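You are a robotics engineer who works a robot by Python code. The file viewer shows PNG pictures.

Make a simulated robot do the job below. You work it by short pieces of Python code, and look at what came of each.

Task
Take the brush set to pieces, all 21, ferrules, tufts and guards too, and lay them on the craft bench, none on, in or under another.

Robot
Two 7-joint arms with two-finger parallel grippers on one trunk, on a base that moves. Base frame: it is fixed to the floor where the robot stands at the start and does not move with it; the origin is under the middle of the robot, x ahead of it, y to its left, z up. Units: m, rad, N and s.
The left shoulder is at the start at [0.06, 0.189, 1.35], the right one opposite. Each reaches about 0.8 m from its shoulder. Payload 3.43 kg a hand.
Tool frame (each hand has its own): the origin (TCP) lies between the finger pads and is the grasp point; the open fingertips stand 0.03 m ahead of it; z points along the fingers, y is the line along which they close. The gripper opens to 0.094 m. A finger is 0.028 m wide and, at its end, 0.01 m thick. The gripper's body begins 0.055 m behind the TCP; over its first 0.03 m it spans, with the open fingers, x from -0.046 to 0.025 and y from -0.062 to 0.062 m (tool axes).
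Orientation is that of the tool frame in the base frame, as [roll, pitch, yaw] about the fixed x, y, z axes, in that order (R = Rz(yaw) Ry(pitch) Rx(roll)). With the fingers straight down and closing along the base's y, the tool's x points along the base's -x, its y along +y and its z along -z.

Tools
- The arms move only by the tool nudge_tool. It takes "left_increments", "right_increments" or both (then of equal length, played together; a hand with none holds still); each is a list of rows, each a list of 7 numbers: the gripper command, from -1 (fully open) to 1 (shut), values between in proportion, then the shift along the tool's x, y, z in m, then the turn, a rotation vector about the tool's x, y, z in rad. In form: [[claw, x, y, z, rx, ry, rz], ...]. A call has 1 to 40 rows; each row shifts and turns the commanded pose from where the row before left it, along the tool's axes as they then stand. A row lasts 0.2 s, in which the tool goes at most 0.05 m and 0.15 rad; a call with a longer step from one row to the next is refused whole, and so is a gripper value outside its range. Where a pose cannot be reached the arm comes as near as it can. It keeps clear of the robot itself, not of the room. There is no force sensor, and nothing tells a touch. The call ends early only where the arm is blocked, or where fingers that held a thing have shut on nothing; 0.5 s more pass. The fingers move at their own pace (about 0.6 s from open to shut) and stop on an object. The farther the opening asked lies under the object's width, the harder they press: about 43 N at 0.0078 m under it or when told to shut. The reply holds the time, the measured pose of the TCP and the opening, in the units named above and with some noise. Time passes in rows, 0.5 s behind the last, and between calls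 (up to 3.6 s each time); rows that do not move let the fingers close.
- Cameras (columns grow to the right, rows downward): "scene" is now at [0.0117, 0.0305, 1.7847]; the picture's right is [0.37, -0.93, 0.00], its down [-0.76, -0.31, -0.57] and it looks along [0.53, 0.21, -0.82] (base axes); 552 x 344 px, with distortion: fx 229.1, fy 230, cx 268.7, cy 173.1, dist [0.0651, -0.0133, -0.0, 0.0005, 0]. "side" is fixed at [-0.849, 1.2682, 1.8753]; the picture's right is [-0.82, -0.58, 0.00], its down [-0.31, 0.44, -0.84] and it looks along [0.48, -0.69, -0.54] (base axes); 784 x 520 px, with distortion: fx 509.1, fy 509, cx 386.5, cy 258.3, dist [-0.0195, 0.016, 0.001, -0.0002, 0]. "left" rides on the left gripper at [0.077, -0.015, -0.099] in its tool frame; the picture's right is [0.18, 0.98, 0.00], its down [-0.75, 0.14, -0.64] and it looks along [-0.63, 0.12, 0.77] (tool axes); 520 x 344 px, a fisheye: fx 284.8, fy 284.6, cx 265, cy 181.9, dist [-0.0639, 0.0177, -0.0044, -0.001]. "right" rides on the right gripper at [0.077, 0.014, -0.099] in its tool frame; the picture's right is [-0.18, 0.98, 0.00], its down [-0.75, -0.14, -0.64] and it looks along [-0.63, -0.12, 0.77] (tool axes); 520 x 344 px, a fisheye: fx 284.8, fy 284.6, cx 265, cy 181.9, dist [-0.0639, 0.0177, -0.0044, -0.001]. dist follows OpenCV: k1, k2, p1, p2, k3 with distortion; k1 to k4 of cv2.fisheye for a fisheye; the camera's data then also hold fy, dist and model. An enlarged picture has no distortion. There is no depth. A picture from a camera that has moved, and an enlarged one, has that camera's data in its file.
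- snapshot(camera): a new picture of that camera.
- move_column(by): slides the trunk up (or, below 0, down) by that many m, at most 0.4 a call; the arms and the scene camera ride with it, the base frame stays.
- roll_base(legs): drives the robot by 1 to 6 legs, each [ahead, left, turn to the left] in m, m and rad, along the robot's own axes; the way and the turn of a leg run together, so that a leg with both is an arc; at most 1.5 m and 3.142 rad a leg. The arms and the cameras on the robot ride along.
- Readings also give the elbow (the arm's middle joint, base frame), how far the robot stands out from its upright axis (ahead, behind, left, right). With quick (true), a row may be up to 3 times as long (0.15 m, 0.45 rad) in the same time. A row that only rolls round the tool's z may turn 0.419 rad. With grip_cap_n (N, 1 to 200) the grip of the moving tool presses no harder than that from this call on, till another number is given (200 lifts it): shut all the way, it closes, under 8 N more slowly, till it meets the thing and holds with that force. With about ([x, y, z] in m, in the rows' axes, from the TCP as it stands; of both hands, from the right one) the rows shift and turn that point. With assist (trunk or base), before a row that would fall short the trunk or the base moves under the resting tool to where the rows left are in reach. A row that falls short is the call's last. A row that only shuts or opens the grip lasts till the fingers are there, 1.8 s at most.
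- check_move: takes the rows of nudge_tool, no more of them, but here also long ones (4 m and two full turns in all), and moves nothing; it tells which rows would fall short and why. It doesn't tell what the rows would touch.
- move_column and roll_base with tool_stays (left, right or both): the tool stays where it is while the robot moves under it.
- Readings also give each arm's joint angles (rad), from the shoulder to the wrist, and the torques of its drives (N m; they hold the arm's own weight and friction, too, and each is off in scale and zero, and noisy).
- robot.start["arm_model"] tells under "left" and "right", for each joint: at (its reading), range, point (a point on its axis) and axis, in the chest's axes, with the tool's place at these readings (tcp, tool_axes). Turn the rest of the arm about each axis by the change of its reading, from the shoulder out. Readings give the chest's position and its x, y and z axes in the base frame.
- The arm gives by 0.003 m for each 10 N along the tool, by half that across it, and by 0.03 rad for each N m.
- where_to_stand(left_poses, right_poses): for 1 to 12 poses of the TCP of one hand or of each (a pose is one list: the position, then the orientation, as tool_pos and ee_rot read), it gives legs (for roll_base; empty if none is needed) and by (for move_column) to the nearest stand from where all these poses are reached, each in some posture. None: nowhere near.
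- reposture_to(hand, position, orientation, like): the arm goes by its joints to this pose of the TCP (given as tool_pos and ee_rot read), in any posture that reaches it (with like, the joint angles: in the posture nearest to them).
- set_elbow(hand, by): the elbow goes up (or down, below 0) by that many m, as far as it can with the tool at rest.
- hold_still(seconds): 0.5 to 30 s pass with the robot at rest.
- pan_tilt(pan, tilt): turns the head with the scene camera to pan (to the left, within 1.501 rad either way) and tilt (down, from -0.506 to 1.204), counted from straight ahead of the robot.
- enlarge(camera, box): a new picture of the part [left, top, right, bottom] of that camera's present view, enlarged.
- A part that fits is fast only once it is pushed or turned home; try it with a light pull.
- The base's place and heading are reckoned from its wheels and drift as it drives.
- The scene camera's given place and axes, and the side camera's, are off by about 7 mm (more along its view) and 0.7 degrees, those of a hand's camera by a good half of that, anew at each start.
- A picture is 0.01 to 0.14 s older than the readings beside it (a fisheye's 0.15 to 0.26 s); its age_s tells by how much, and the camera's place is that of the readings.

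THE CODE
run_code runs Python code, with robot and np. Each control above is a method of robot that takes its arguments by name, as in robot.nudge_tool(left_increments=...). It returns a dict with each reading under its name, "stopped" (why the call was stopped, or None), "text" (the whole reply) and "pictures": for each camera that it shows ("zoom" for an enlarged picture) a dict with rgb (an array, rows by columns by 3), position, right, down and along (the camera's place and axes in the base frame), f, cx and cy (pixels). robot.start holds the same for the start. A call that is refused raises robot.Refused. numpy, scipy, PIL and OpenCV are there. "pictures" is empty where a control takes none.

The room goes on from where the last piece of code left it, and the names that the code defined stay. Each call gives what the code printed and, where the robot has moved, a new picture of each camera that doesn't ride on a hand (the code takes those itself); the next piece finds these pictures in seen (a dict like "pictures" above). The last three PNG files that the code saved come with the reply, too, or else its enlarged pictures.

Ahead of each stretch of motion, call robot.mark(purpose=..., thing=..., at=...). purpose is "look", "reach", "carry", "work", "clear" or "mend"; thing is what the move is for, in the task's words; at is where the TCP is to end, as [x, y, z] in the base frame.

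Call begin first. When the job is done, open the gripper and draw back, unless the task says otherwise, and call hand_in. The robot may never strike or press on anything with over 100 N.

Request:
begin()

```text
The code runs in /workdir/runs/start0.
time: 0.0
left_tool_pos: [0.1437, 0.4395, 1.2627]
left_ee_rot: [-3.14, 0.0, 3.141]
left_opening: 0.094
left_joint angles: [1.25, 0.017, 0.168, 2.281, 0.0, 0.675, -1.25]
left_joint torques: [-0.61, -6.69, -6.28, -3.79, -0.03, -0.02, -0.06]
left_elbow: [0.0805, 0.2503, 1.6547]
right_tool_pos: [0.3499, 0.0088, 1.2685]
right_ee_rot: [-3.139, 0.002, 3.141]
right_opening: 0.0942
right_joint angles: [-0.597, 0.265, 0.106, 1.972, 0.0, 0.798, 0.597]
right_joint torques: [-0.05, -10.01, -7.2, -4.08, 0.11, 0.06, -0.05]
right_elbow: [0.1713, -0.1143, 1.6389]
trunk travel left (down, up): [-0.922, 0.068]
robot x, y, heading: [-0.0048, -0.0018, -0.003]
stands out: [0.404, 0.23, 0.501, 0.278]
chest position: [0.0005, 0.0006, 1.3494]
chest axes: [[1.0, 0.0, -0.0005], [0.0, 1.0, -0.0011], [0.0005, 0.0011, 1.0]]
head pan, tilt: [0.382, 0.965]
at 0 s; pictures: scene, side
```

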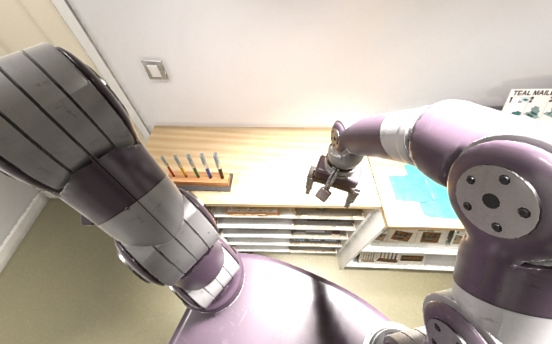

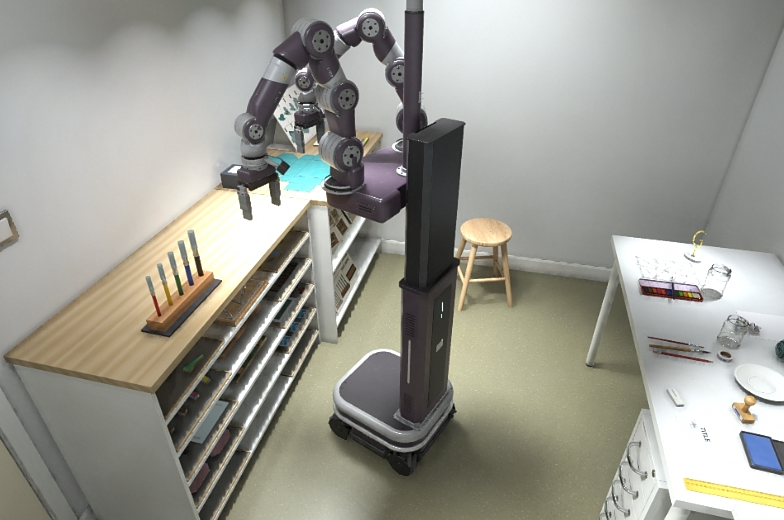

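```python
from PIL import Image
print(robot.start.keys())
print(robot.start['text'])
print(robot.start['arm_model'])
for k,v in robot.start['pictures'].items():
    print(k,{a:b for a,b in v.items() if a!='rgb'})
r=robot.enlarge(camera='side',box=[120,220,240,345])
z1=r['pictures']['zoom']
r=robot.enlarge(camera='scene',box=[150,135,250,205])
z2=r['pictures']['zoom']
print({a:b for a,b in z2.items() if a!='rgb'}, z2['rgb'].shape)
```

```text
dict_keys(['stopped', 'text', 'time', 'left_tool_pos', 'left_ee_rot', 'left_opening', 'left_joint angles', 'left_joint torques', 'left_elbow', 'right_tool_pos', 'right_ee_rot', 'right_opening', 'right_joint angles', 'right_joint torques', 'right_elbow', 'trunk travel left (down, up)', 'robot x, y, heading', 'stands out', 'chest position', 'chest axes', 'head pan, tilt', 'pictures', 'arm_model'])
time: 0.0
left_tool_pos: [0.1437, 0.4395, 1.2627]
left_ee_rot: [-3.14, 0.0, 3.141]
left_opening: 0.094
left_joint angles: [1.25, 0.017, 0.168, 2.281, 0.0, 0.675, -1.25]
left_joint torques: [-0.61, -6.69, -6.28, -3.79, -0.03, -0.02, -0.06]
left_elbow: [0.0805, 0.2503, 1.6547]
right_tool_pos: [0.3499, 0.0088, 1.2685]
right_ee_rot: [-3.139, 0.002, 3.141]
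right_opening: 0.0942
right_joint angles: [-0.597, 0.265, 0.106, 1.972, 0.0, 0.798, 0.597]
right_joint torques: [-0.05, -10.01, -7.2, -4.08, 0.11, 0.06, -0.05]
right_elbow: [0.1713, -0.1143, 1.6389]
trunk travel left (down, up): [-0.922, 0.068]
robot x, y, heading: [-0.0048, -0.0018, -0.003]
stands out: [0.404, 0.23, 0.501, 0.278]
chest position: [0.0005, 0.0006, 1.3494]
chest axes: [[1.0, 0.0, -0.0005], [0.0, 1.0, -0.0011], [0.0005, 0.0011, 1.0]]
head pan, tilt: [0.382, 0.965]
{'left': {'at': [1.25, 0.01658, 0.16738, 2.28184, 0.0, 0.67562, -1.24983], 'range': [[-2.25147, 2.25147], [-0.31416, 2.70526], [-0.45379, 1.65806], [0.03491, 2.56563], [-2.86234, 2.86234], [-2.00713, 0.95993], [-3.00197, 3.00197]], 'point': [[0.0594, 0.1874, -0.0994], [0.0594, 0.1873, 0.0006], [0.0601, 0.1897, 0.1594], [0.08, 0.2494, 0.3092], [0.1056, 0.3265, 0.2634], [0.1419, 0.4358, 0.1201], [0.142, 0.4359, 0.0501]], 'axis': [[-0.0005, -0.0011, 1.0], [-0.949, 0.3154, -0.0001], [-0.949, 0.3154, -0.0001], [-0.949, 0.3154, -0.0001], [-0.1976, -0.5944, 0.7795], [-0.949, 0.3154, -0.0001], [-0.0004, -0.0011, 1.0]], 'slides': [False, False, False, False, False, False, False], 'tcp': [0.142, 0.4361, -0.0849], 'tool_axes': [[-1.0, 0.0, -0.0004], [0.0, 1.0, 0.0011], [0.0004, 0.0011, -1.0]]}, 'right': {'at': [-0.59655, 0.26512, 0.10577, 1.97257, -0.00017, 0.79796, 0.59655], 'range': [[-2.25147, 2.25147], [-0.31416, 2.70526], [-0.45379, 1.65806], [0.03491, 2.56563], [-2.86234, 2.86234], [-2.00713, 0.95993], [-3.00197, 3.00197]], 'point': [[0.0594, -0.1902, -0.0998], [0.0594, -0.1903, 0.0002], [0.0937, -0.1671, 0.1535], [0.168, -0.1168, 0.289], [0.2393, -0.0683, 0.2535], [0.3483, 0.0058, 0.1252], [0.3484, 0.0059, 0.0552]], 'axis': [[0.0005, 0.0011, -1.0], [-0.5618, 0.8273, 0.0007], [-0.5618, 0.8273, 0.0007],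 [-0.5618, 0.8273, 0.0007], [0.5927, 0.403, -0.6974], [-0.5618, 0.8272, 0.0006], [0.0005, 0.001, -1.0]], 'slides': [False, False, False, False, False, False, False], 'tcp': [0.3484, 0.006, -0.0798], 'tool_axes': [[-1.0, 0.0, -0.0005], [0.0, 1.0, 0.001], [0.0005, 0.001, -1.0]]}}
scene {'position': array([0.0117, 0.0305, 1.7847]), 'right': array([ 3.732e-01, -9.277e-01,  8.000e-04]), 'down': array([-0.7633, -0.3076, -0.5681]), 'along': array([ 0.5273,  0.2114, -0.823 ]), 'f': 229.1, 'cx': 268.7, 'cy': 173.1, 'fy': 230.0, 'dist': array([ 0.0651, -0.0133, -0.    ,  0.0005,  0.    ]), 'model': 'radial', 'age_s': 0.083}
right {'position': array([0.2736, 0.0224, 1.3674]), 'right': array([ 0.1845,  0.9828, -0.0017]), 'down': array([ 0.7541, -0.1405,  0.6415]), 'along': array([ 0.6303, -0.1197, -0.767 ]), 'f': 284.8, 'cx': 265.0, 'cy': 181.9, 'fy': 284.6, 'dist': array([-0.0639,  0.0177, -0.0044, -0.001 ]), 'model': 'fisheye', 'age_s': 0.197}
left {'position': array([0.0664, 0.4241, 1.363 ]), 'right': array([-0.1834,  0.983 , -0.0014]), 'down': array([0.7541, 0.1417, 0.6413]), 'along': array([ 0.6305,  0.1166, -0.7674]), 'f': 284.8, 'cx': 265.0, 'cy': 181.9, 'fy': 284.6, 'dist': array([-0.0639,  0.0177, -0.0044, -0.001 ]), 'model': 'fisheye', 'age_s': 0.238}
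side {'position': array([-0.849 ,  1.2682,  1.8753]), 'right': array([-0.8167, -0.5771,  0.    ]), 'down': array([-0.3139,  0.4442, -0.8392]), 'along': array([ 0.4843, -0.6853, -0.5439]), 'f': 509.1, 'cx': 386.5, 'cy': 258.3, 'fy': 509.0, 'dist': array([-0.0195,  0.016 ,  0.001 , -0.0002,  0.    ]), 'model': 'radial', 'age_s': 0.08}
{'position': array([0.0117, 0.0305, 1.7847]), 'right': array([ 3.732e-01, -9.277e-01,  8.000e-04]), 'down': array([-0.7633, -0.3076, -0.5681]), 'along': array([ 0.5273,  0.2114, -0.823 ]), 'f': 1140.2, 'cx': 613.2, 'cy': 188.5, 'age_s': 0.083} (347, 552, 3)
at 0 s; pictures: 002_zoom.png, 003_zoom.png
```

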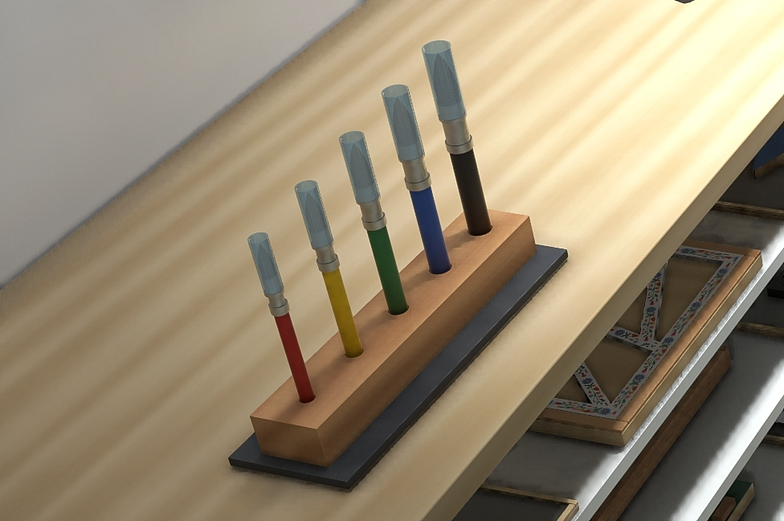

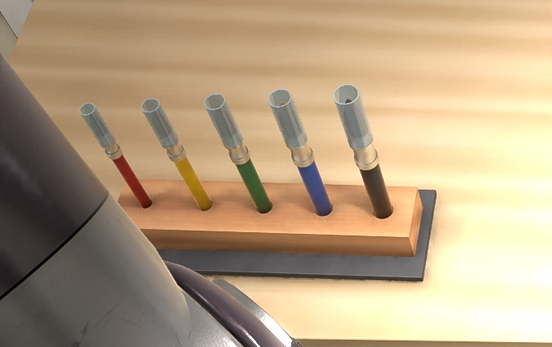

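```python
def save(p,name,s=1):
    im=Image.fromarray(p['rgb'] if isinstance(p,dict) else p)
    if s!=1: im=im.resize((int(im.width*s),int(im.height*s)),Image.LANCZOS)
    im.save(name)
def zoom(cam,box):
    return robot.enlarge(camera=cam,box=box)['pictures']['zoom']
def snap(cam):
    return robot.snapshot(camera=cam)['pictures'][cam]
L0=snap('left');R0=snap('right')
save(L0,'a.png',2);save(R0,'b.png',2)
z3=zoom('side',[160,225,215,275]); save(z3,'c.png')
```

```text
at 0 s; pictures: a.png, b.png, c.png
```

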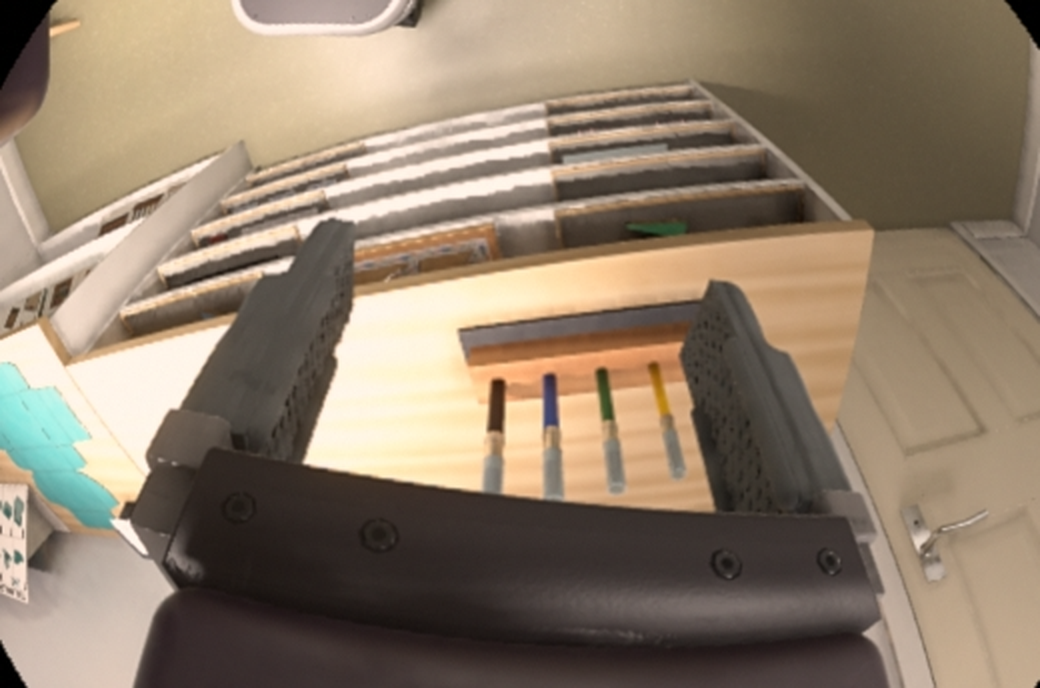

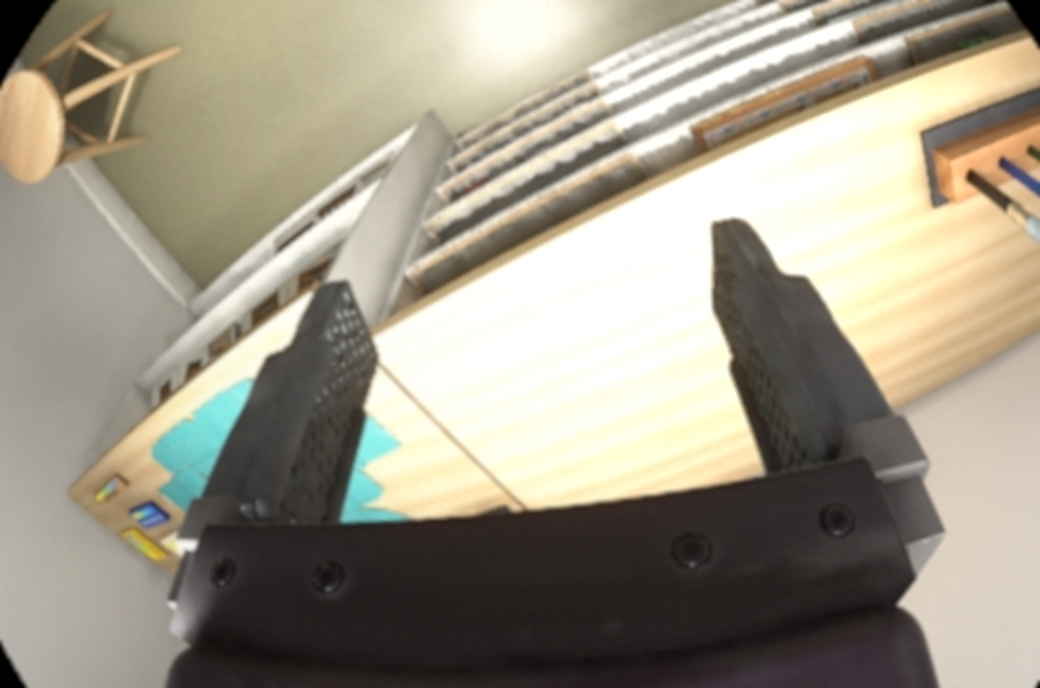

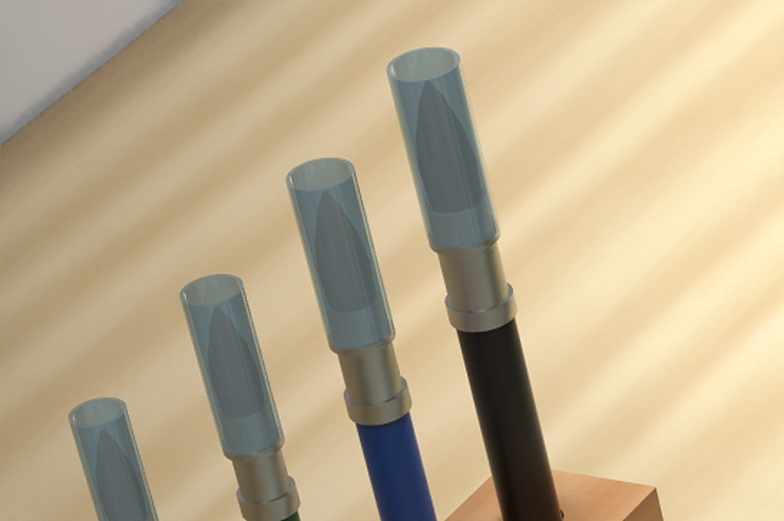

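```python
import cv2
from scipy.spatial.transform import Rotation as Rot
from scipy.optimize import least_squares
def camR(p):
    M=np.array([p['right'],p['down'],p['along']],float)
    U,S,Vt=np.linalg.svd(M); return U@Vt
def Kof(p): return np.array([[p['f'],0,p['cx']],[0,p.get('fy',p['f']),p['cy']],[0,0,1.]])
def ray(p,uv):
    uv=np.array(uv,float).reshape(-1,1,2)
    if 'dist' in p and p.get('model')=='fisheye':
        n=cv2.fisheye.undistortPoints(uv,Kof(p),np.array(p['dist'],float))
    elif 'dist' in p:
        n=cv2.undistortPoints(uv,Kof(p),np.array(p['dist'],float))
    else: n=cv2.undistortPoints(uv,Kof(p),None)
    n=n.reshape(-1,2); d=np.c_[n,np.ones(len(n))]@camR(p)
    d/=np.linalg.norm(d,axis=1)[:,None]
    return d[0] if len(d)==1 else d
def proj(p,X):
    X=np.array(X,float).reshape(-1,3); c=(X-p['position'])@camR(p).T
    if 'dist' in p and p.get('model')=='fisheye':
        r=np.hypot(c[:,0],c[:,1])+1e-12; th=np.arctan2(r,c[:,2]); k=p['dist']
        td=th*(1+k[0]*th**2+k[1]*th**4+k[2]*th**6+k[3]*th**8)
        u=np.c_[p['f']*td*c[:,0]/r+p['cx'],p['fy']*td*c[:,1]/r+p['cy']]
    else:
        u=cv2.projectPoints(c,np.zeros(3),np.zeros(3),Kof(p),np.array(p['dist'],float) if 'dist' in p else None)[0].reshape(-1,2)
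    return u[0] if len(u)==1 else u
def tri(obs):
    A=np.zeros((3,3));b=np.zeros(3)
    for p,uv in obs:
        d=ray(p,uv);M=np.eye(3)-np.outer(d,d);A+=M;b+=M@p['position']
    X=np.linalg.solve(A,b)
    e=[np.linalg.norm(np.cross(X-p['position'],ray(p,uv))) for p,uv in obs]
    return X,np.round(e,4)
def onz(p,uv,z):
    d=ray(p,uv); return p['position']+d*(z-p['position'][2])/d[2]
np.set_printoptions(precision=4,suppress=True,linewidth=160)
for n,a,b in [('redtop',(258,236),(87,107)),('yeltop',(305,185),(151,104)),('grtop',(351,136),(215,101)),('bluetop',(395,91),(280,98)),('blktop',(436,47),(346,94)),
  ('redb',(307,399),(146,205)),('yelb',(353,353),(206,207)),('grb',(398,310),(265,209)),('blueb',(440,269),(324,211)),('blkb',(480,230),(384,214)),
  ('block top near right',(528,216),(409,237)),('mat near right',(567,250),(423,277))]:
    print(n,*tri([(z1,a),(z2,b)]))
save(zoom('side',[135,300,185,342]),'a.png')
save(zoom('scene',[205,165,245,197]),'b.png')
zl=zoom('left',[220,140,360,255]);save(zl,'c.png',2)
```

```text
redtop [0.4146 0.6782 1.0238] [0.0048 0.0048]
yeltop [0.435  0.6251 1.0297] [0.0052 0.0052]
grtop [0.4542 0.5715 1.0367] [0.0054 0.0054]
bluetop [0.4735 0.5181 1.0428] [0.0051 0.0051]
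blktop [0.4933 0.4646 1.0498] [0.0049 0.0049]
redb [0.4149 0.6778 0.8759] [0.0066 0.0066]
yelb [0.4354 0.624  0.8749] [0.007 0.007]
grb [0.4547 0.5702 0.8744] [0.0068 0.0068]
blueb [0.4741 0.5165 0.8741] [0.0069 0.0069]
blkb [0.4935 0.4622 0.8734] [0.0074 0.0074]
block top near right [0.4779 0.4266 0.8743] [0.0065 0.0065]
mat near right [0.461  0.4087 0.8366] [0.0059 0.0059]
at 0 s; pictures: a.png, b.png, c.png
```

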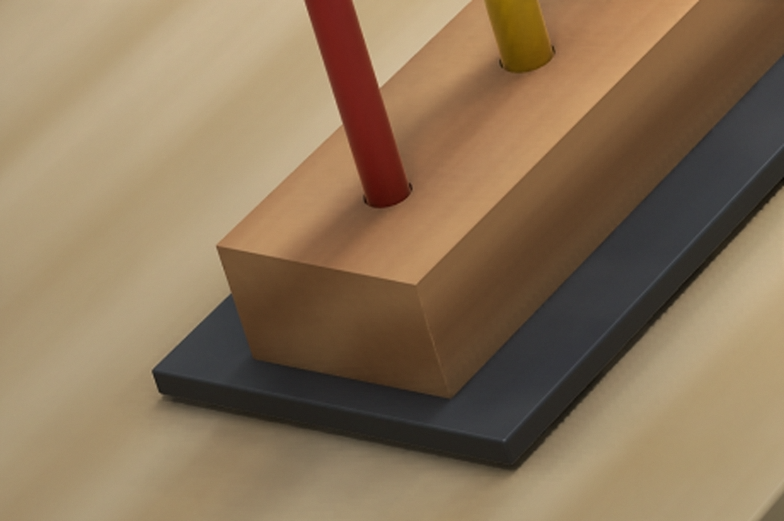

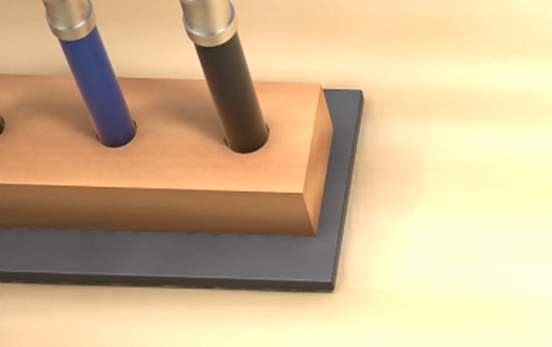

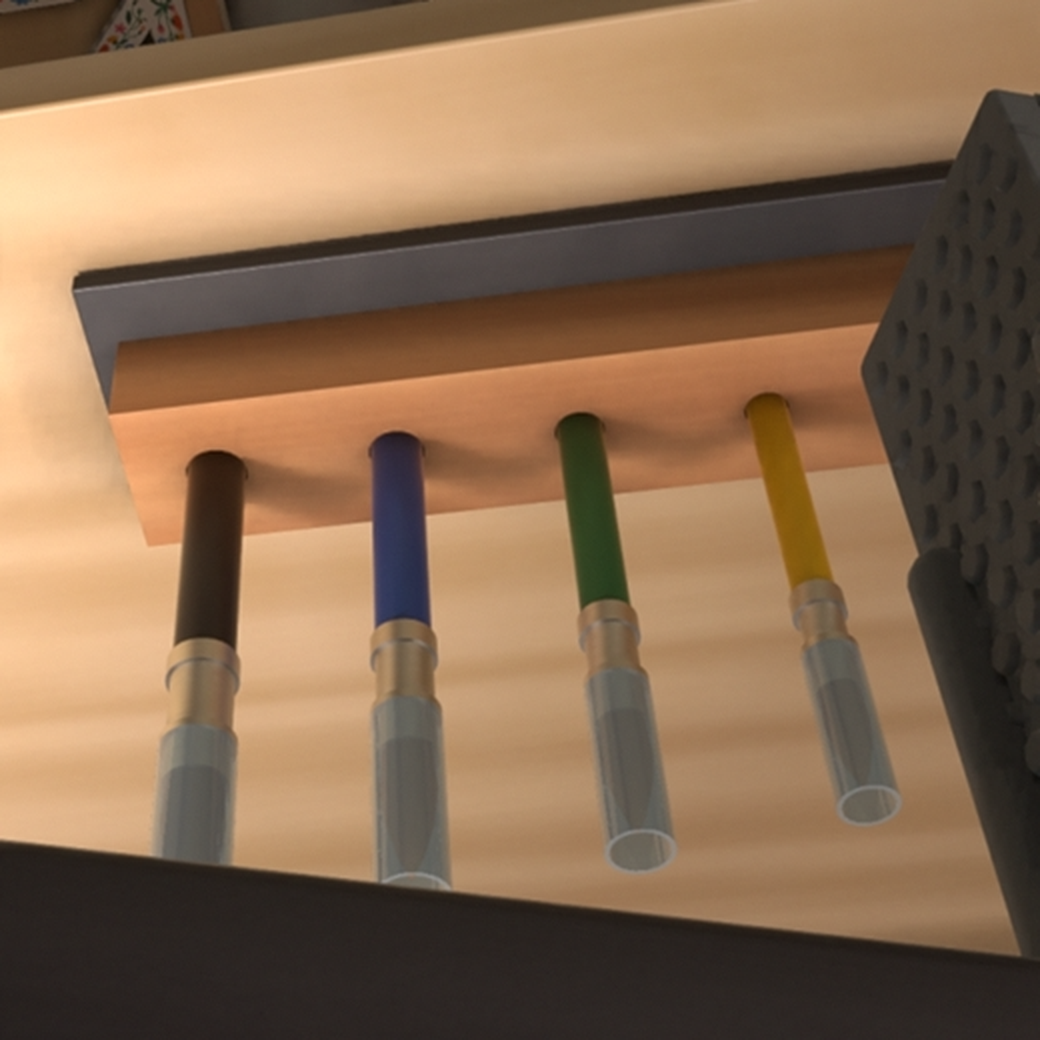

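```python
S0=snap('scene');D0=snap('side')
save(S0,'a.png',2.5)
zf=zoom('side',[215,140,305,230]);save(zf,'b.png')
zg=zoom('scene',[298,150,370,212]);save(zg,'c.png',2)
```

```text
at 0 s; pictures: a.png, b.png, c.png
```

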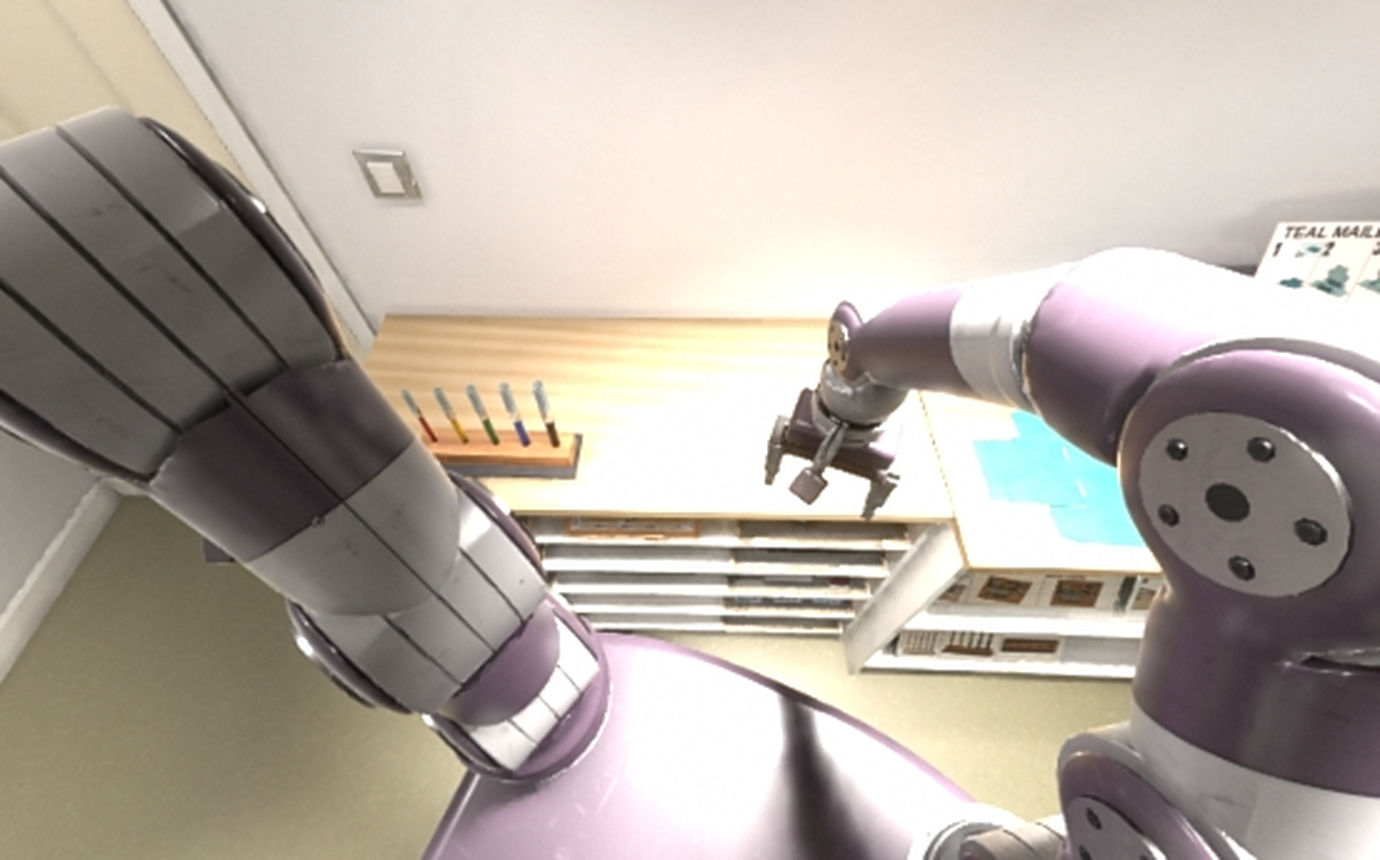

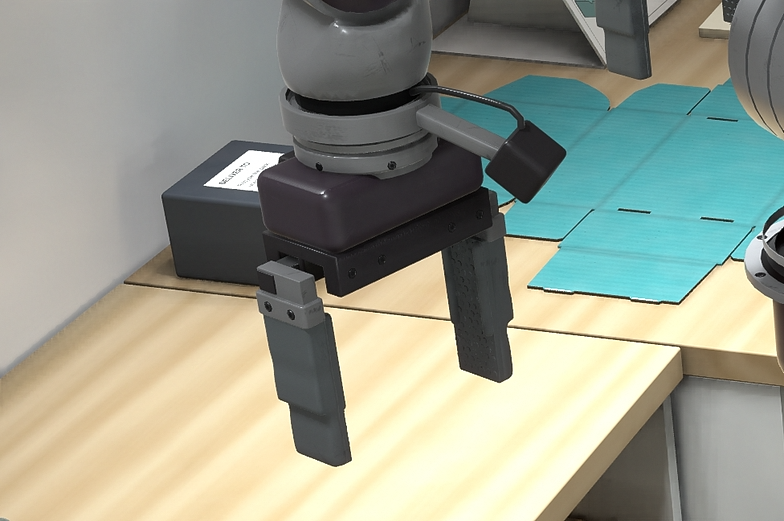

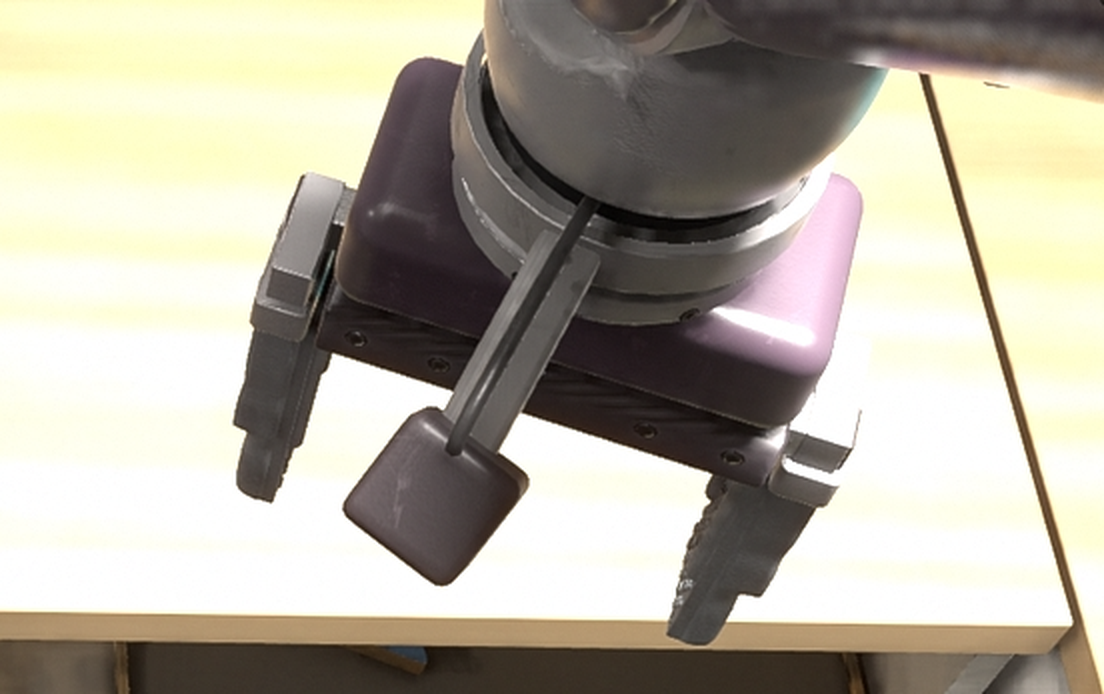

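```python
def pose(r,h='left'):
    return np.array(r[h+'_tool_pos']),Rot.from_euler('xyz',r[h+'_ee_rot']).as_matrix()
P0,Rm0=pose(robot.start)
za=zoom('left',[90,95,200,240]); zb=zoom('left',[325,125,430,270])
def rect(p,O,ex,ey,xr,yr,res=0.0002):
    xs=np.arange(xr[0],xr[1],res); ys=np.arange(yr[1],yr[0],-res)
    X,Y=np.meshgrid(xs,ys)
    Pw=O+X[...,None]*ex+Y[...,None]*ey
    if 'dist' in p: u=proj(p,Pw.reshape(-1,3))
    else:
        c=(Pw.reshape(-1,3)-p['position'])@camR(p).T
        u=np.c_[p['f']*c[:,0]/c[:,2]+p['cx'],p['f']*c[:,1]/c[:,2]+p['cy']]
    u=u.reshape(X.shape+(2,)).astype(np.float32)
    return cv2.remap(p['rgb'],u[...,0],u[...,1],cv2.INTER_CUBIC)
def grid(im,xr,yr,res,step=0.01,full=True):
    im=im.copy()
    for x in np.arange(np.ceil(xr[0]/step)*step,xr[1],step):
        c=int(round((x-xr[0])/res)); cv2.line(im,(c,0),(c,im.shape[0] if full else 10),(0,255,0),1); cv2.putText(im,'%d'%round(x*1000),(c+2,20),0,0.35,(255,0,0),1)
    for y in np.arange(np.ceil(yr[0]/step)*step,yr[1],step):
        c=int(round((yr[1]-y)/res)); cv2.line(im,(0,c),(im.shape[1] if full else 10,c),(0,255,0),1); cv2.putText(im,'%d'%round(y*1000),(12,c+4),0,0.35,(255,0,0),1)
    return im
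ims=[]
for p,s in [(za,-1),(zb,1)]:
    im=rect(p,P0+Rm0[:,1]*0.047*s,Rm0[:,0],Rm0[:,2],(-0.03,0.03),(-0.06,0.05),0.00015)
    im=(255*(im/255.)**0.5).astype(np.uint8)
    ims.append(grid(im,(-0.03,0.03),(-0.06,0.05),0.00015))
save(np.hstack(ims),'a.png')
save(zoom('side',[232,180,290,225]),'b.png')
zc=zoom('side',[0,170,330,400]);save(zc,'c.png',1.5)
for uv in [(386,315),(953,518),(520,512),(915,380)]:
    print(onz(S0,np.array(uv)/2.5,0.83))
for uv in [(5,357),(153,386),(311,199),(217,187)]:
    print(onz(D0,uv,0.83))
```

```text
[0.6821 1.0118 0.83  ]
[ 0.6404 -0.2665  0.83  ]
[0.3553 0.4689 0.83  ]
[ 0.9441 -0.1552  0.83  ]
[0.6864 1.0252 0.83  ]
[0.2326 0.8417 0.83  ]
[ 0.6559 -0.2586  0.83  ]
[ 1.1166 -0.0942  0.83  ]
at 0 s; pictures: a.png, b.png, c.png
```

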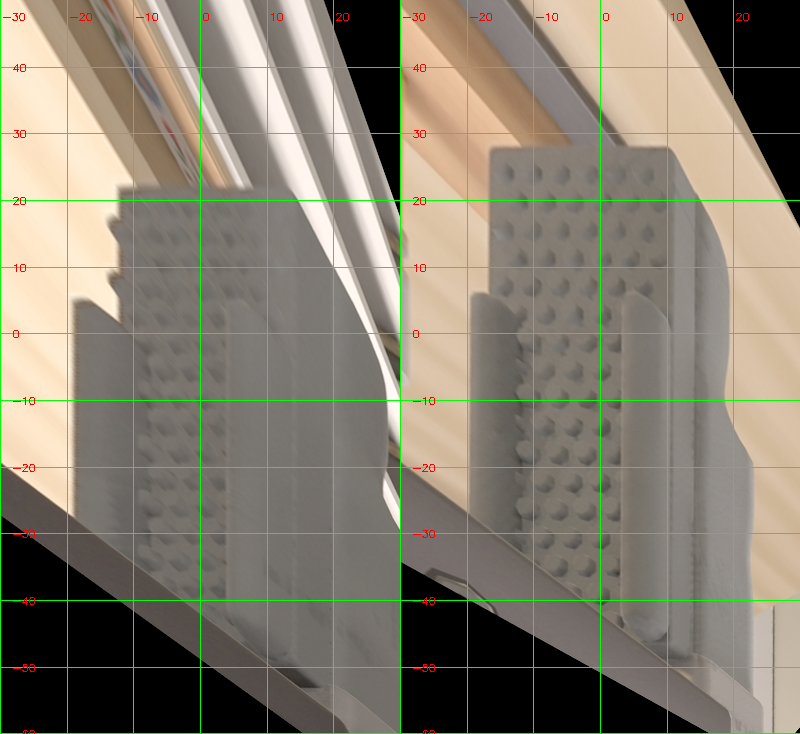

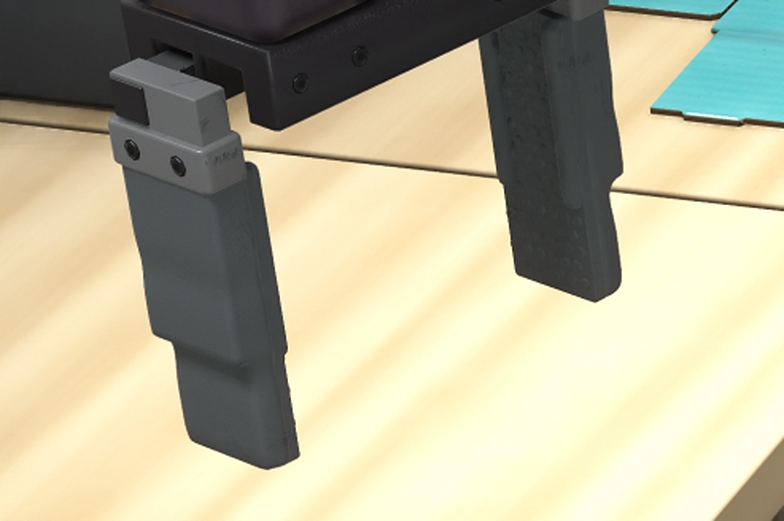

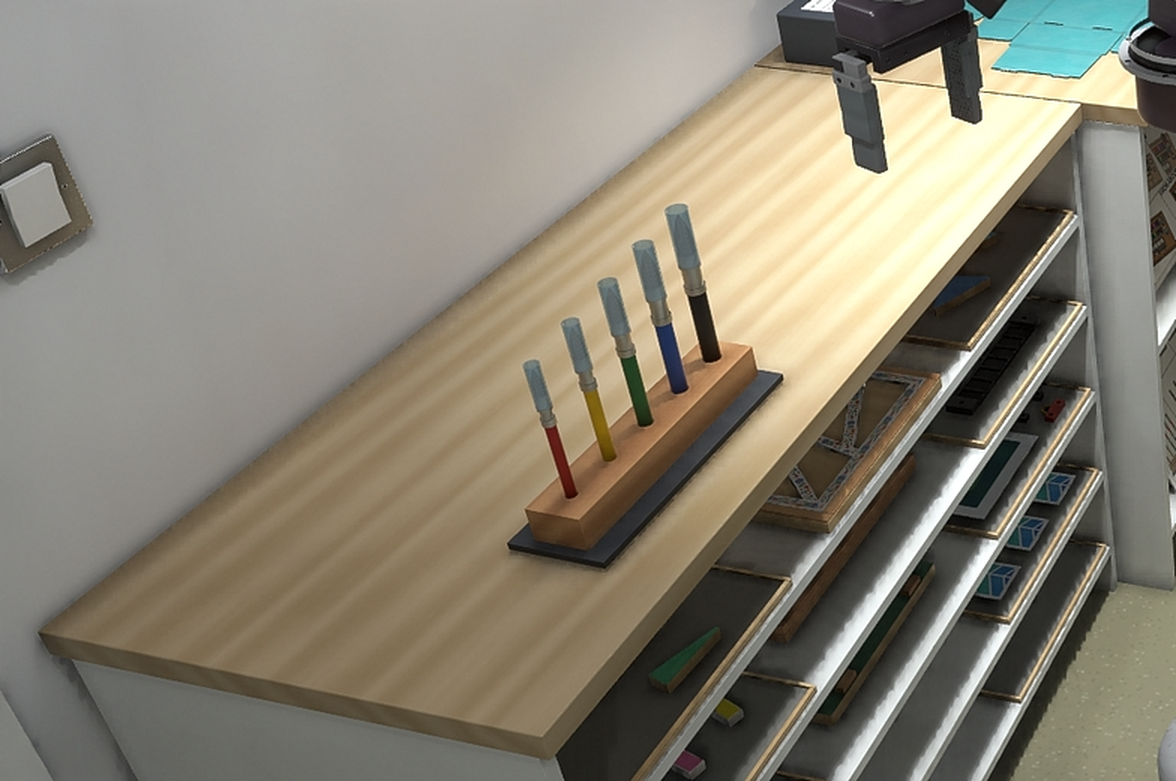

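```python
AM=robot.start['arm_model']
def fk(h,q,pts=False):
    m=AM[h]; R=np.eye(3); t=np.zeros(3); out=[]
    for i in range(7):
        a=np.array(m['axis'][i]);a=a/np.linalg.norm(a);p=np.array(m['point'][i])
        out.append(R@p+t)
        Ri=Rot.from_rotvec(a*(q[i]-m['at'][i])).as_matrix()
        t=R@(p-Ri@p)+t; R=R@Ri
    P=R@np.array(m['tcp'])+t; Rt=R@np.array(m['tool_axes']).T
    return (P,Rt,out) if pts else (P,Rt)
def Rtool(yaw,tilt):
    # tilt: angle of the fingers below horizontal
    z=np.array([np.cos(yaw)*np.cos(tilt),np.sin(yaw)*np.cos(tilt),-np.sin(tilt)])
    y=np.array([-np.sin(yaw),np.cos(yaw),0]); return np.c_[np.cross(y,z),y,z]
def ik(h,P,R,q0,margin=0.08):
    rg=np.array(AM[h]['range']); lo=rg[:,0]+margin; hi=rg[:,1]-margin
    q0=np.clip(q0,lo+1e-3,hi-1e-3)
    def f(q):
        p,r=fk(h,q); return np.r_[(p-P),0.3*Rot.from_matrix(r@R.T).as_rotvec(),0.002*(q-q0)]
    s=least_squares(f,q0,bounds=(lo,hi),max_nfev=60)
    return s.x,np.linalg.norm(s.fun[:6])
d=np.radians
q0=np.array(robot.start['right_joint angles'])
for cz in (1.35,1.25,1.18):
  for tilt in (90,100,105):
    s=''
    for x in np.arange(0.36,0.66,0.03):
        R=Rtool(0,d(tilt));P=np.array([x,-0.19,0.832-cz])-0.03*R[:,2]
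        q,e=ik('right',P,R,q0); s+=' %.2f:%s'%(x,'ok' if e<1e-3 else '--')
    print(cz,tilt,s)
zz=zoom('side',[300,330,480,490]);save(zz,'a.png')
print(proj(zz,[[0.25,0.25,0.1],[0.25,-0.25,0.1],[-0.23,0.25,0.1],[0,0,0]]))
```

```text
1.35 90  0.36:ok 0.39:ok 0.42:ok 0.45:ok 0.48:ok 0.51:ok 0.54:ok 0.57:ok 0.60:-- 0.63:-- 0.66:--
1.35 100  0.36:ok 0.39:ok 0.42:ok 0.45:ok 0.48:ok 0.51:ok 0.54:-- 0.57:-- 0.60:-- 0.63:-- 0.66:--
1.35 105  0.36:ok 0.39:ok 0.42:ok 0.45:ok 0.48:ok 0.51:-- 0.54:-- 0.57:-- 0.60:-- 0.63:-- 0.66:--
1.25 90  0.36:ok 0.39:ok 0.42:ok 0.45:ok 0.48:ok 0.51:ok 0.54:ok 0.57:ok 0.60:ok 0.63:-- 0.66:--
1.25 100  0.36:ok 0.39:ok 0.42:ok 0.45:ok 0.48:ok 0.51:ok 0.54:ok 0.57:-- 0.60:-- 0.63:-- 0.66:--
1.25 105  0.36:ok 0.39:ok 0.42:ok 0.45:ok 0.48:ok 0.51:-- 0.54:-- 0.57:-- 0.60:-- 0.63:-- 0.66:--
1.18 90  0.36:ok 0.39:ok 0.42:ok 0.45:ok 0.48:ok 0.51:ok 0.54:ok 0.57:ok 0.60:ok 0.63:-- 0.66:--
1.18 100  0.36:ok 0.39:ok 0.42:ok 0.45:ok 0.48:ok 0.51:ok 0.54:-- 0.57:-- 0.60:-- 0.63:-- 0.66:--
1.18 105  0.36:ok 0.39:ok 0.42:ok 0.45:ok 0.48:ok 0.51:-- 0.54:-- 0.57:-- 0.60:-- 0.63:-- 0.66:--
[[147.4475 287.946 ]
 [366.4233  73.3545]
 [449.2909 476.1686]
 [407.9413 301.0935]]
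at 0 s; pictures: a.png
```

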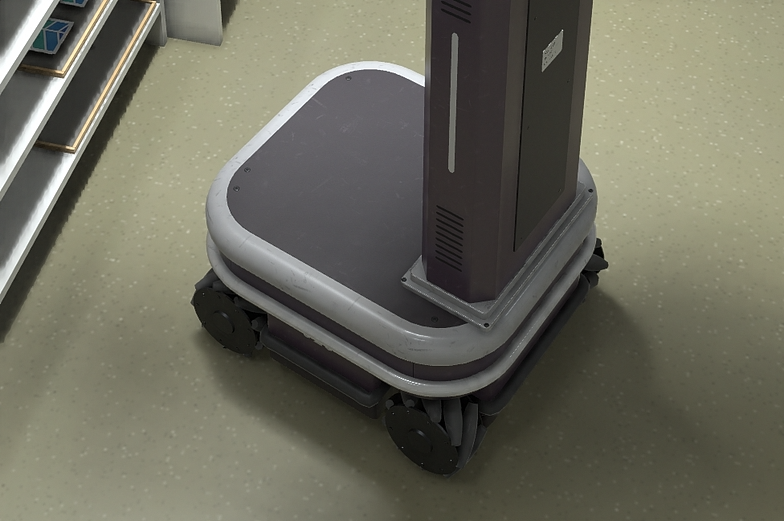

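```python
PR0,RR0=pose(robot.start,'right')
base_pics={'side':D0,'scene':S0,'left':L0,'right':R0}
def zoom_at(cam,full,X,half):
    u=proj(full,X); H,W=full['rgb'].shape[:2]
    hx=half; hy=half if cam in('left','right') else half*H/W
    return zoom(cam,[max(0,int(u[0]-hx)),max(0,int(u[1]-hy)),min(W,int(u[0]+hx)),min(H,int(u[1]+hy))])
def gam(im,g=0.55): return (255*(im/255.)**g).astype(np.uint8)
fa=zoom_at('left',L0,P0+Rm0@[0,-0.047,0.022],25); fb=zoom_at('left',L0,P0+Rm0@[-0.003,0.047,0.028],28)
fc=zoom_at('right',R0,PR0+RR0@[0,-0.047,0.028],30); fd=zoom_at('right',R0,PR0+RR0@[0,0.047,0.025],30)
save(np.hstack([gam(fa['rgb']),gam(fb['rgb'])]),'a.png');save(np.hstack([gam(fc['rgb']),gam(fd['rgb'])]),'b.png')
zr=zoom('right',[450,35,520,125]);save(zr,'c.png',1.5)
print(fa['rgb'].shape,fa['f'],fb['f'])
```

```text
(520, 520, 3) 1939.8 1939.8
at 0 s; pictures: a.png, b.png, c.png
```

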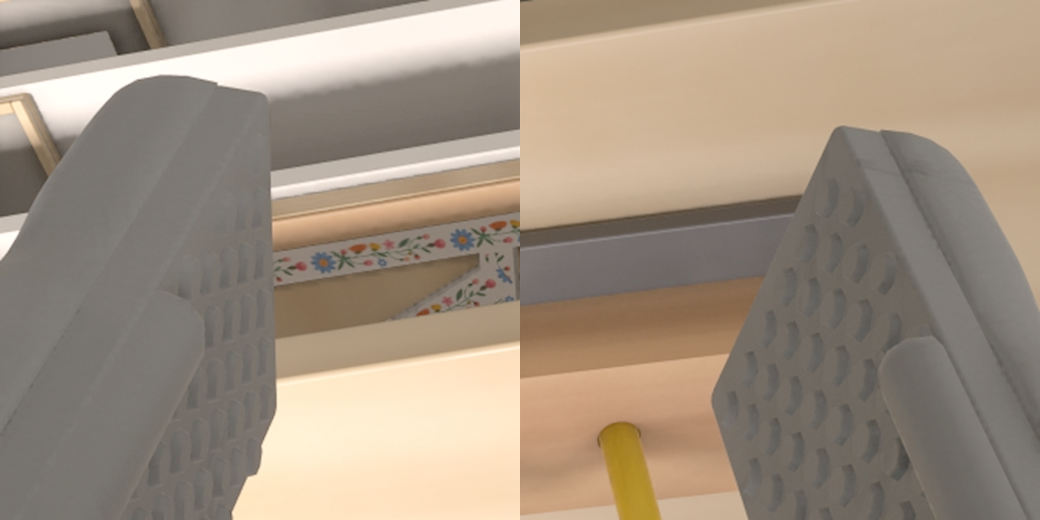

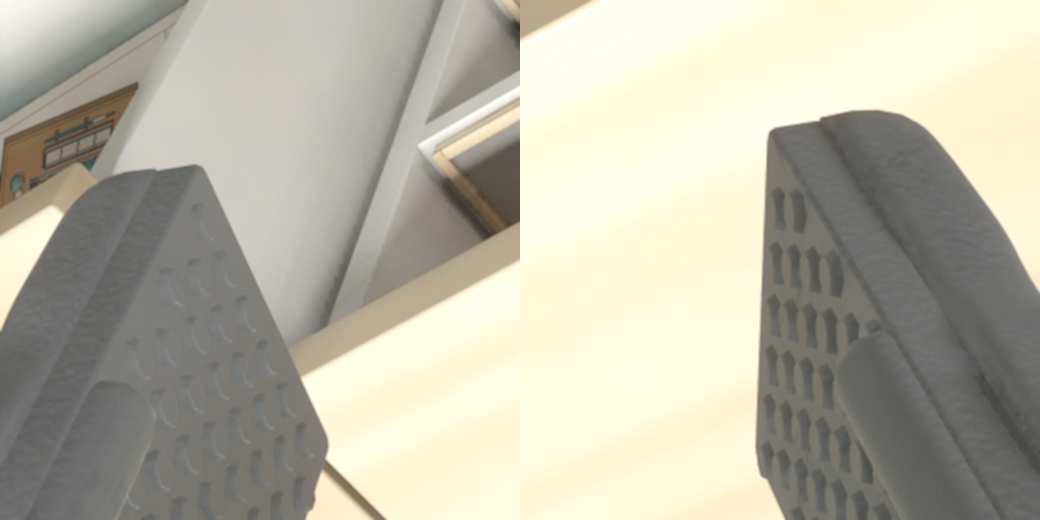

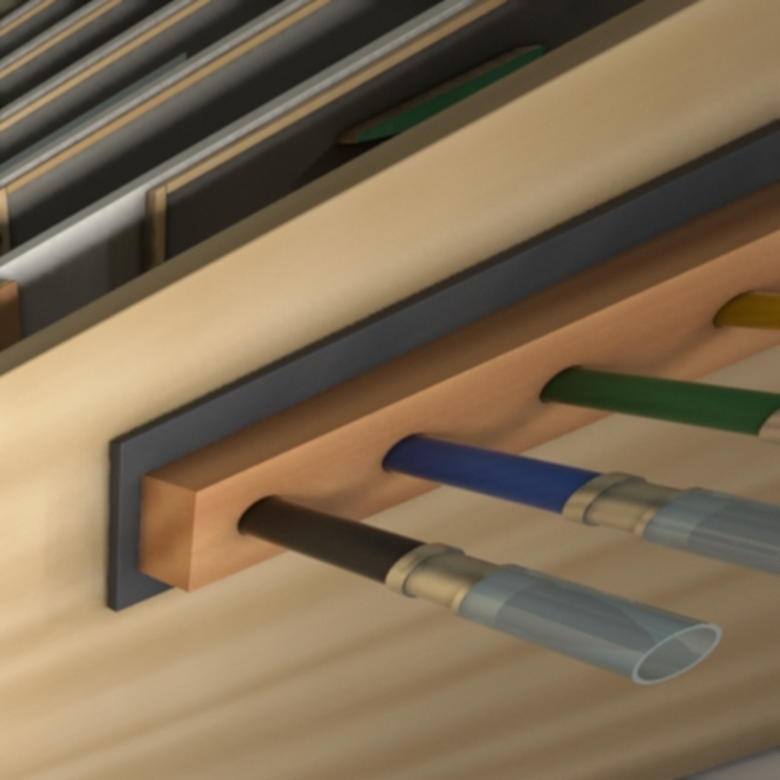

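```python
sa=zoom('side',[135,300,185,342]); sb=zoom('scene',[205,165,245,197]); sf=zoom('side',[232,180,290,225])
A=np.array
OBS=[('left',fa,(267,94),('fl',1,-1)),('left',fa,(276,413),('fl',-1,-1)),('left',fb,(317,126),('fl',1,1)),('left',fb,(191,403),('fl',-1,1)),
('right',fc,(201,165),('fr',1,-1)),('right',fc,(329,444),('fr',-1,-1)),('right',fd,(249,129),('fr',1,1)),('right',fd,(236,453),('fr',-1,1)),
('side',sf,(516,275),('fl',-1,-1)),('side',sf,(597,302),('fl',1,-1)),('side',sf,(299,456),('fl',1,1)),
('left',zl,A((109,414))/2,('bt',-1,-1)),('right',zr,A((195,491))/1.5,('bt',-1,-1)),('scene',sb,(303,193),('bt',-1,-1)),('side',z1,(529,216),('bt',-1,-1)),('side',z3,(656,487),('bt',-1,-1)),
('left',zl,A((147,546))/2,('bt',1,-1)),('right',zr,A((189,591))/1.5,('bt',1,-1)),('scene',sb,(321,84),('bt',1,-1)),
('side',sa,(416,285),('bt',-1,1)),('side',sa,(217,246),('bt',1,1)),
('left',zl,A((120,343))/2,('bb',-1,-1)),('right',zr,A((144,476))/1.5,('bb',-1,-1)),('scene',sb,(316,236),('bb',-1,-1)),('side',sa,(449,398),('bb',-1,1)),('side',sa,(254,359),('bb',1,1)),
('left',zl,A((73,291))/2,('pt',-1,-1)),('right',zr,A((120,443))/1.5,('pt',-1,-1)),('scene',sb,(335,281),('pt',-1,-1)),('side',z1,(567,250),('pt',-1,-1)),
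('right',zr,A((117,610))/1.5,('pt',1,-1)),('scene',sb,(362,91),('pt',1,-1)),('side',sa,(505,442),('pt',-1,1)),('side',sa,(154,371),('pt',1,1)),
('left',zl,A((869,805))/2,('g',3)),('left',zl,A((642,850))/2,('g',2)),('right',zr,A((677,653))/1.5,('g',0)),
('side',z3,(423,64),('g',0)),('side',z3,(320,174),('g',1)),('side',z3,(212,290),('g',2)),('side',z3,(98,412),('g',3)),('side',z1,(258,238),('g',4)),
('scene',z2,(87,108),('g',4)),('scene',z2,(151,105),('g',3)),('scene',z2,(215,101),('g',2)),('scene',z2,(280,98),('g',1)),('scene',z2,(346,94),('g',0))]
CN=['left','right','side','scene']
def corr(p,c):
    q=dict(p); R=Rot.from_rotvec(c[3:]).as_matrix(); q['position']=p['position']+c[:3]
    for k in('right','down','along'): q[k]=R@p[k]
    return q
def mpoint(g,k):
    cx,cy,yaw,zt,hw,hl,zb,pw,pl,sp=g[:10]; e1=A([np.cos(yaw),np.sin(yaw),0]);e2=A([-np.sin(yaw),np.cos(yaw),0]);C=A([cx,cy,0])
    if k[0]=='fl': return P0+Rm0@[k[1]*g[15],k[2]*g[16],g[17]]
    if k[0]=='fr': return PR0+RR0@[k[1]*g[15],k[2]*g[16],g[17]]
    if k[0]=='bt': return C+e1*hw*k[1]+e2*hl*k[2]+[0,0,zt]
    if k[0]=='bb': return C+e1*hw*k[1]+e2*hl*k[2]+[0,0,zb]
    if k[0]=='pt': return C+e1*pw*k[1]+e2*pl*k[2]+[0,0,zb]
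    if k[0]=='g': return C+e2*sp*(k[1]-2)+[0,0,g[10+k[1]]]
g0=A([.454,.571,.35,.874,.03,.145,.838,.05,.16,.057,1.05,1.043,1.037,1.03,1.024,.014,.047,.03])
sig={'left':[.003]*3+[.005]*3,'right':[.003]*3+[.005]*3,'side':[.007]*3+[.009]*3,'scene':[.007]*3+[.009]*3}
def res(x):
    g=x[24:];r=[]
    for cam,p,uv,k in OBS:
        i=CN.index(cam); r+=list((proj(corr(p,x[6*i:6*i+6]),mpoint(g,k))-uv)/(3 if k[0][0]=='f' and cam!='side' else 1.2))
    for i,c in enumerate(CN): r+=list(x[6*i:6*i+6]/sig[c])
    r+=list((g[15:]-g0[15:])/0.001)
    return A(r)
s=least_squares(res,np.r_[np.zeros(24),g0],x_scale=0.01)
print(s.x[:24].reshape(4,6));G=s.x[24:];print(G);print(np.round(s.fun,1))
cov=np.linalg.inv(s.jac.T@s.jac);print(np.sqrt(np.diag(cov))[24:])
CC={c:s.x[6*i:6*i+6] for i,c in enumerate(CN)}
```

```text
[[-0.0035  0.0009 -0.0018 -0.0015 -0.0023 -0.0005]
 [-0.003   0.0001 -0.0033 -0.0001 -0.0018  0.0037]
 [-0.0023 -0.0028  0.0048 -0.003  -0.003  -0.0044]
 [-0.0001  0.0079  0.003   0.0112  0.0016  0.0009]]
[0.4372 0.5716 0.3442 0.9044 0.0277 0.14   0.8686 0.0494 0.15   0.056  1.0753 1.0682 1.0611 1.054  1.047  0.0137 0.0479 0.0296]
[ 0.1  0.1 -0.2 -0.2  0.3  0.4 -0.1 -0.6 -0.  -0.1  0.3  0.3 -0.3 -0.4 -0.   0.2  0.3 -1.2 -0.6  0.5  0.3  0.5  0.1  0.7  0.7  0.5  0.4 -0.6 -0.1  0.1 -0.4
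  0.3  0.8 -0.2 -0.1 -0.1  0.5  0.1 -0.4  0.1  0.3  0.2 -0.3 -0.4 -1.1 -1.2  0.5  0.7  1.6  0.9  0.8  0.6 -0.4  0.2  0.4  0.7 -1.9 -0.  -0.4 -0.8 -0.   0.4
  0.3 -0.3 -1.2 -0.8 -1.3 -0.7  0.  -0.2 -0.4  0.2  0.2 -0.2  0.2  0.1  0.4  0.   0.2 -0.  -0.1 -0.  -0.2 -0.5  0.4  0.6 -0.3  0.1 -0.1  0.3  0.  -0.5  0.2
 -0.4 -1.2  0.3 -0.6 -0.3 -0.5 -0.1 -1.   0.  -1.1 -0.  -0.4  0.7 -0.3 -0.4  0.7 -0.3 -0.3 -0.5 -0.   1.1  0.4  1.2  0.2  0.1 -0.3  0.9 -0.4]
[0.0012 0.001  0.0027 0.0019 0.0002 0.0005 0.0021 0.0003 0.0005 0.0002 0.0015 0.0015 0.0015 0.0015 0.0017 0.0001 0.0003 0.0009]
at 0 s; pictures: 024_zoom.png, 025_zoom.png, 026_zoom.png
```

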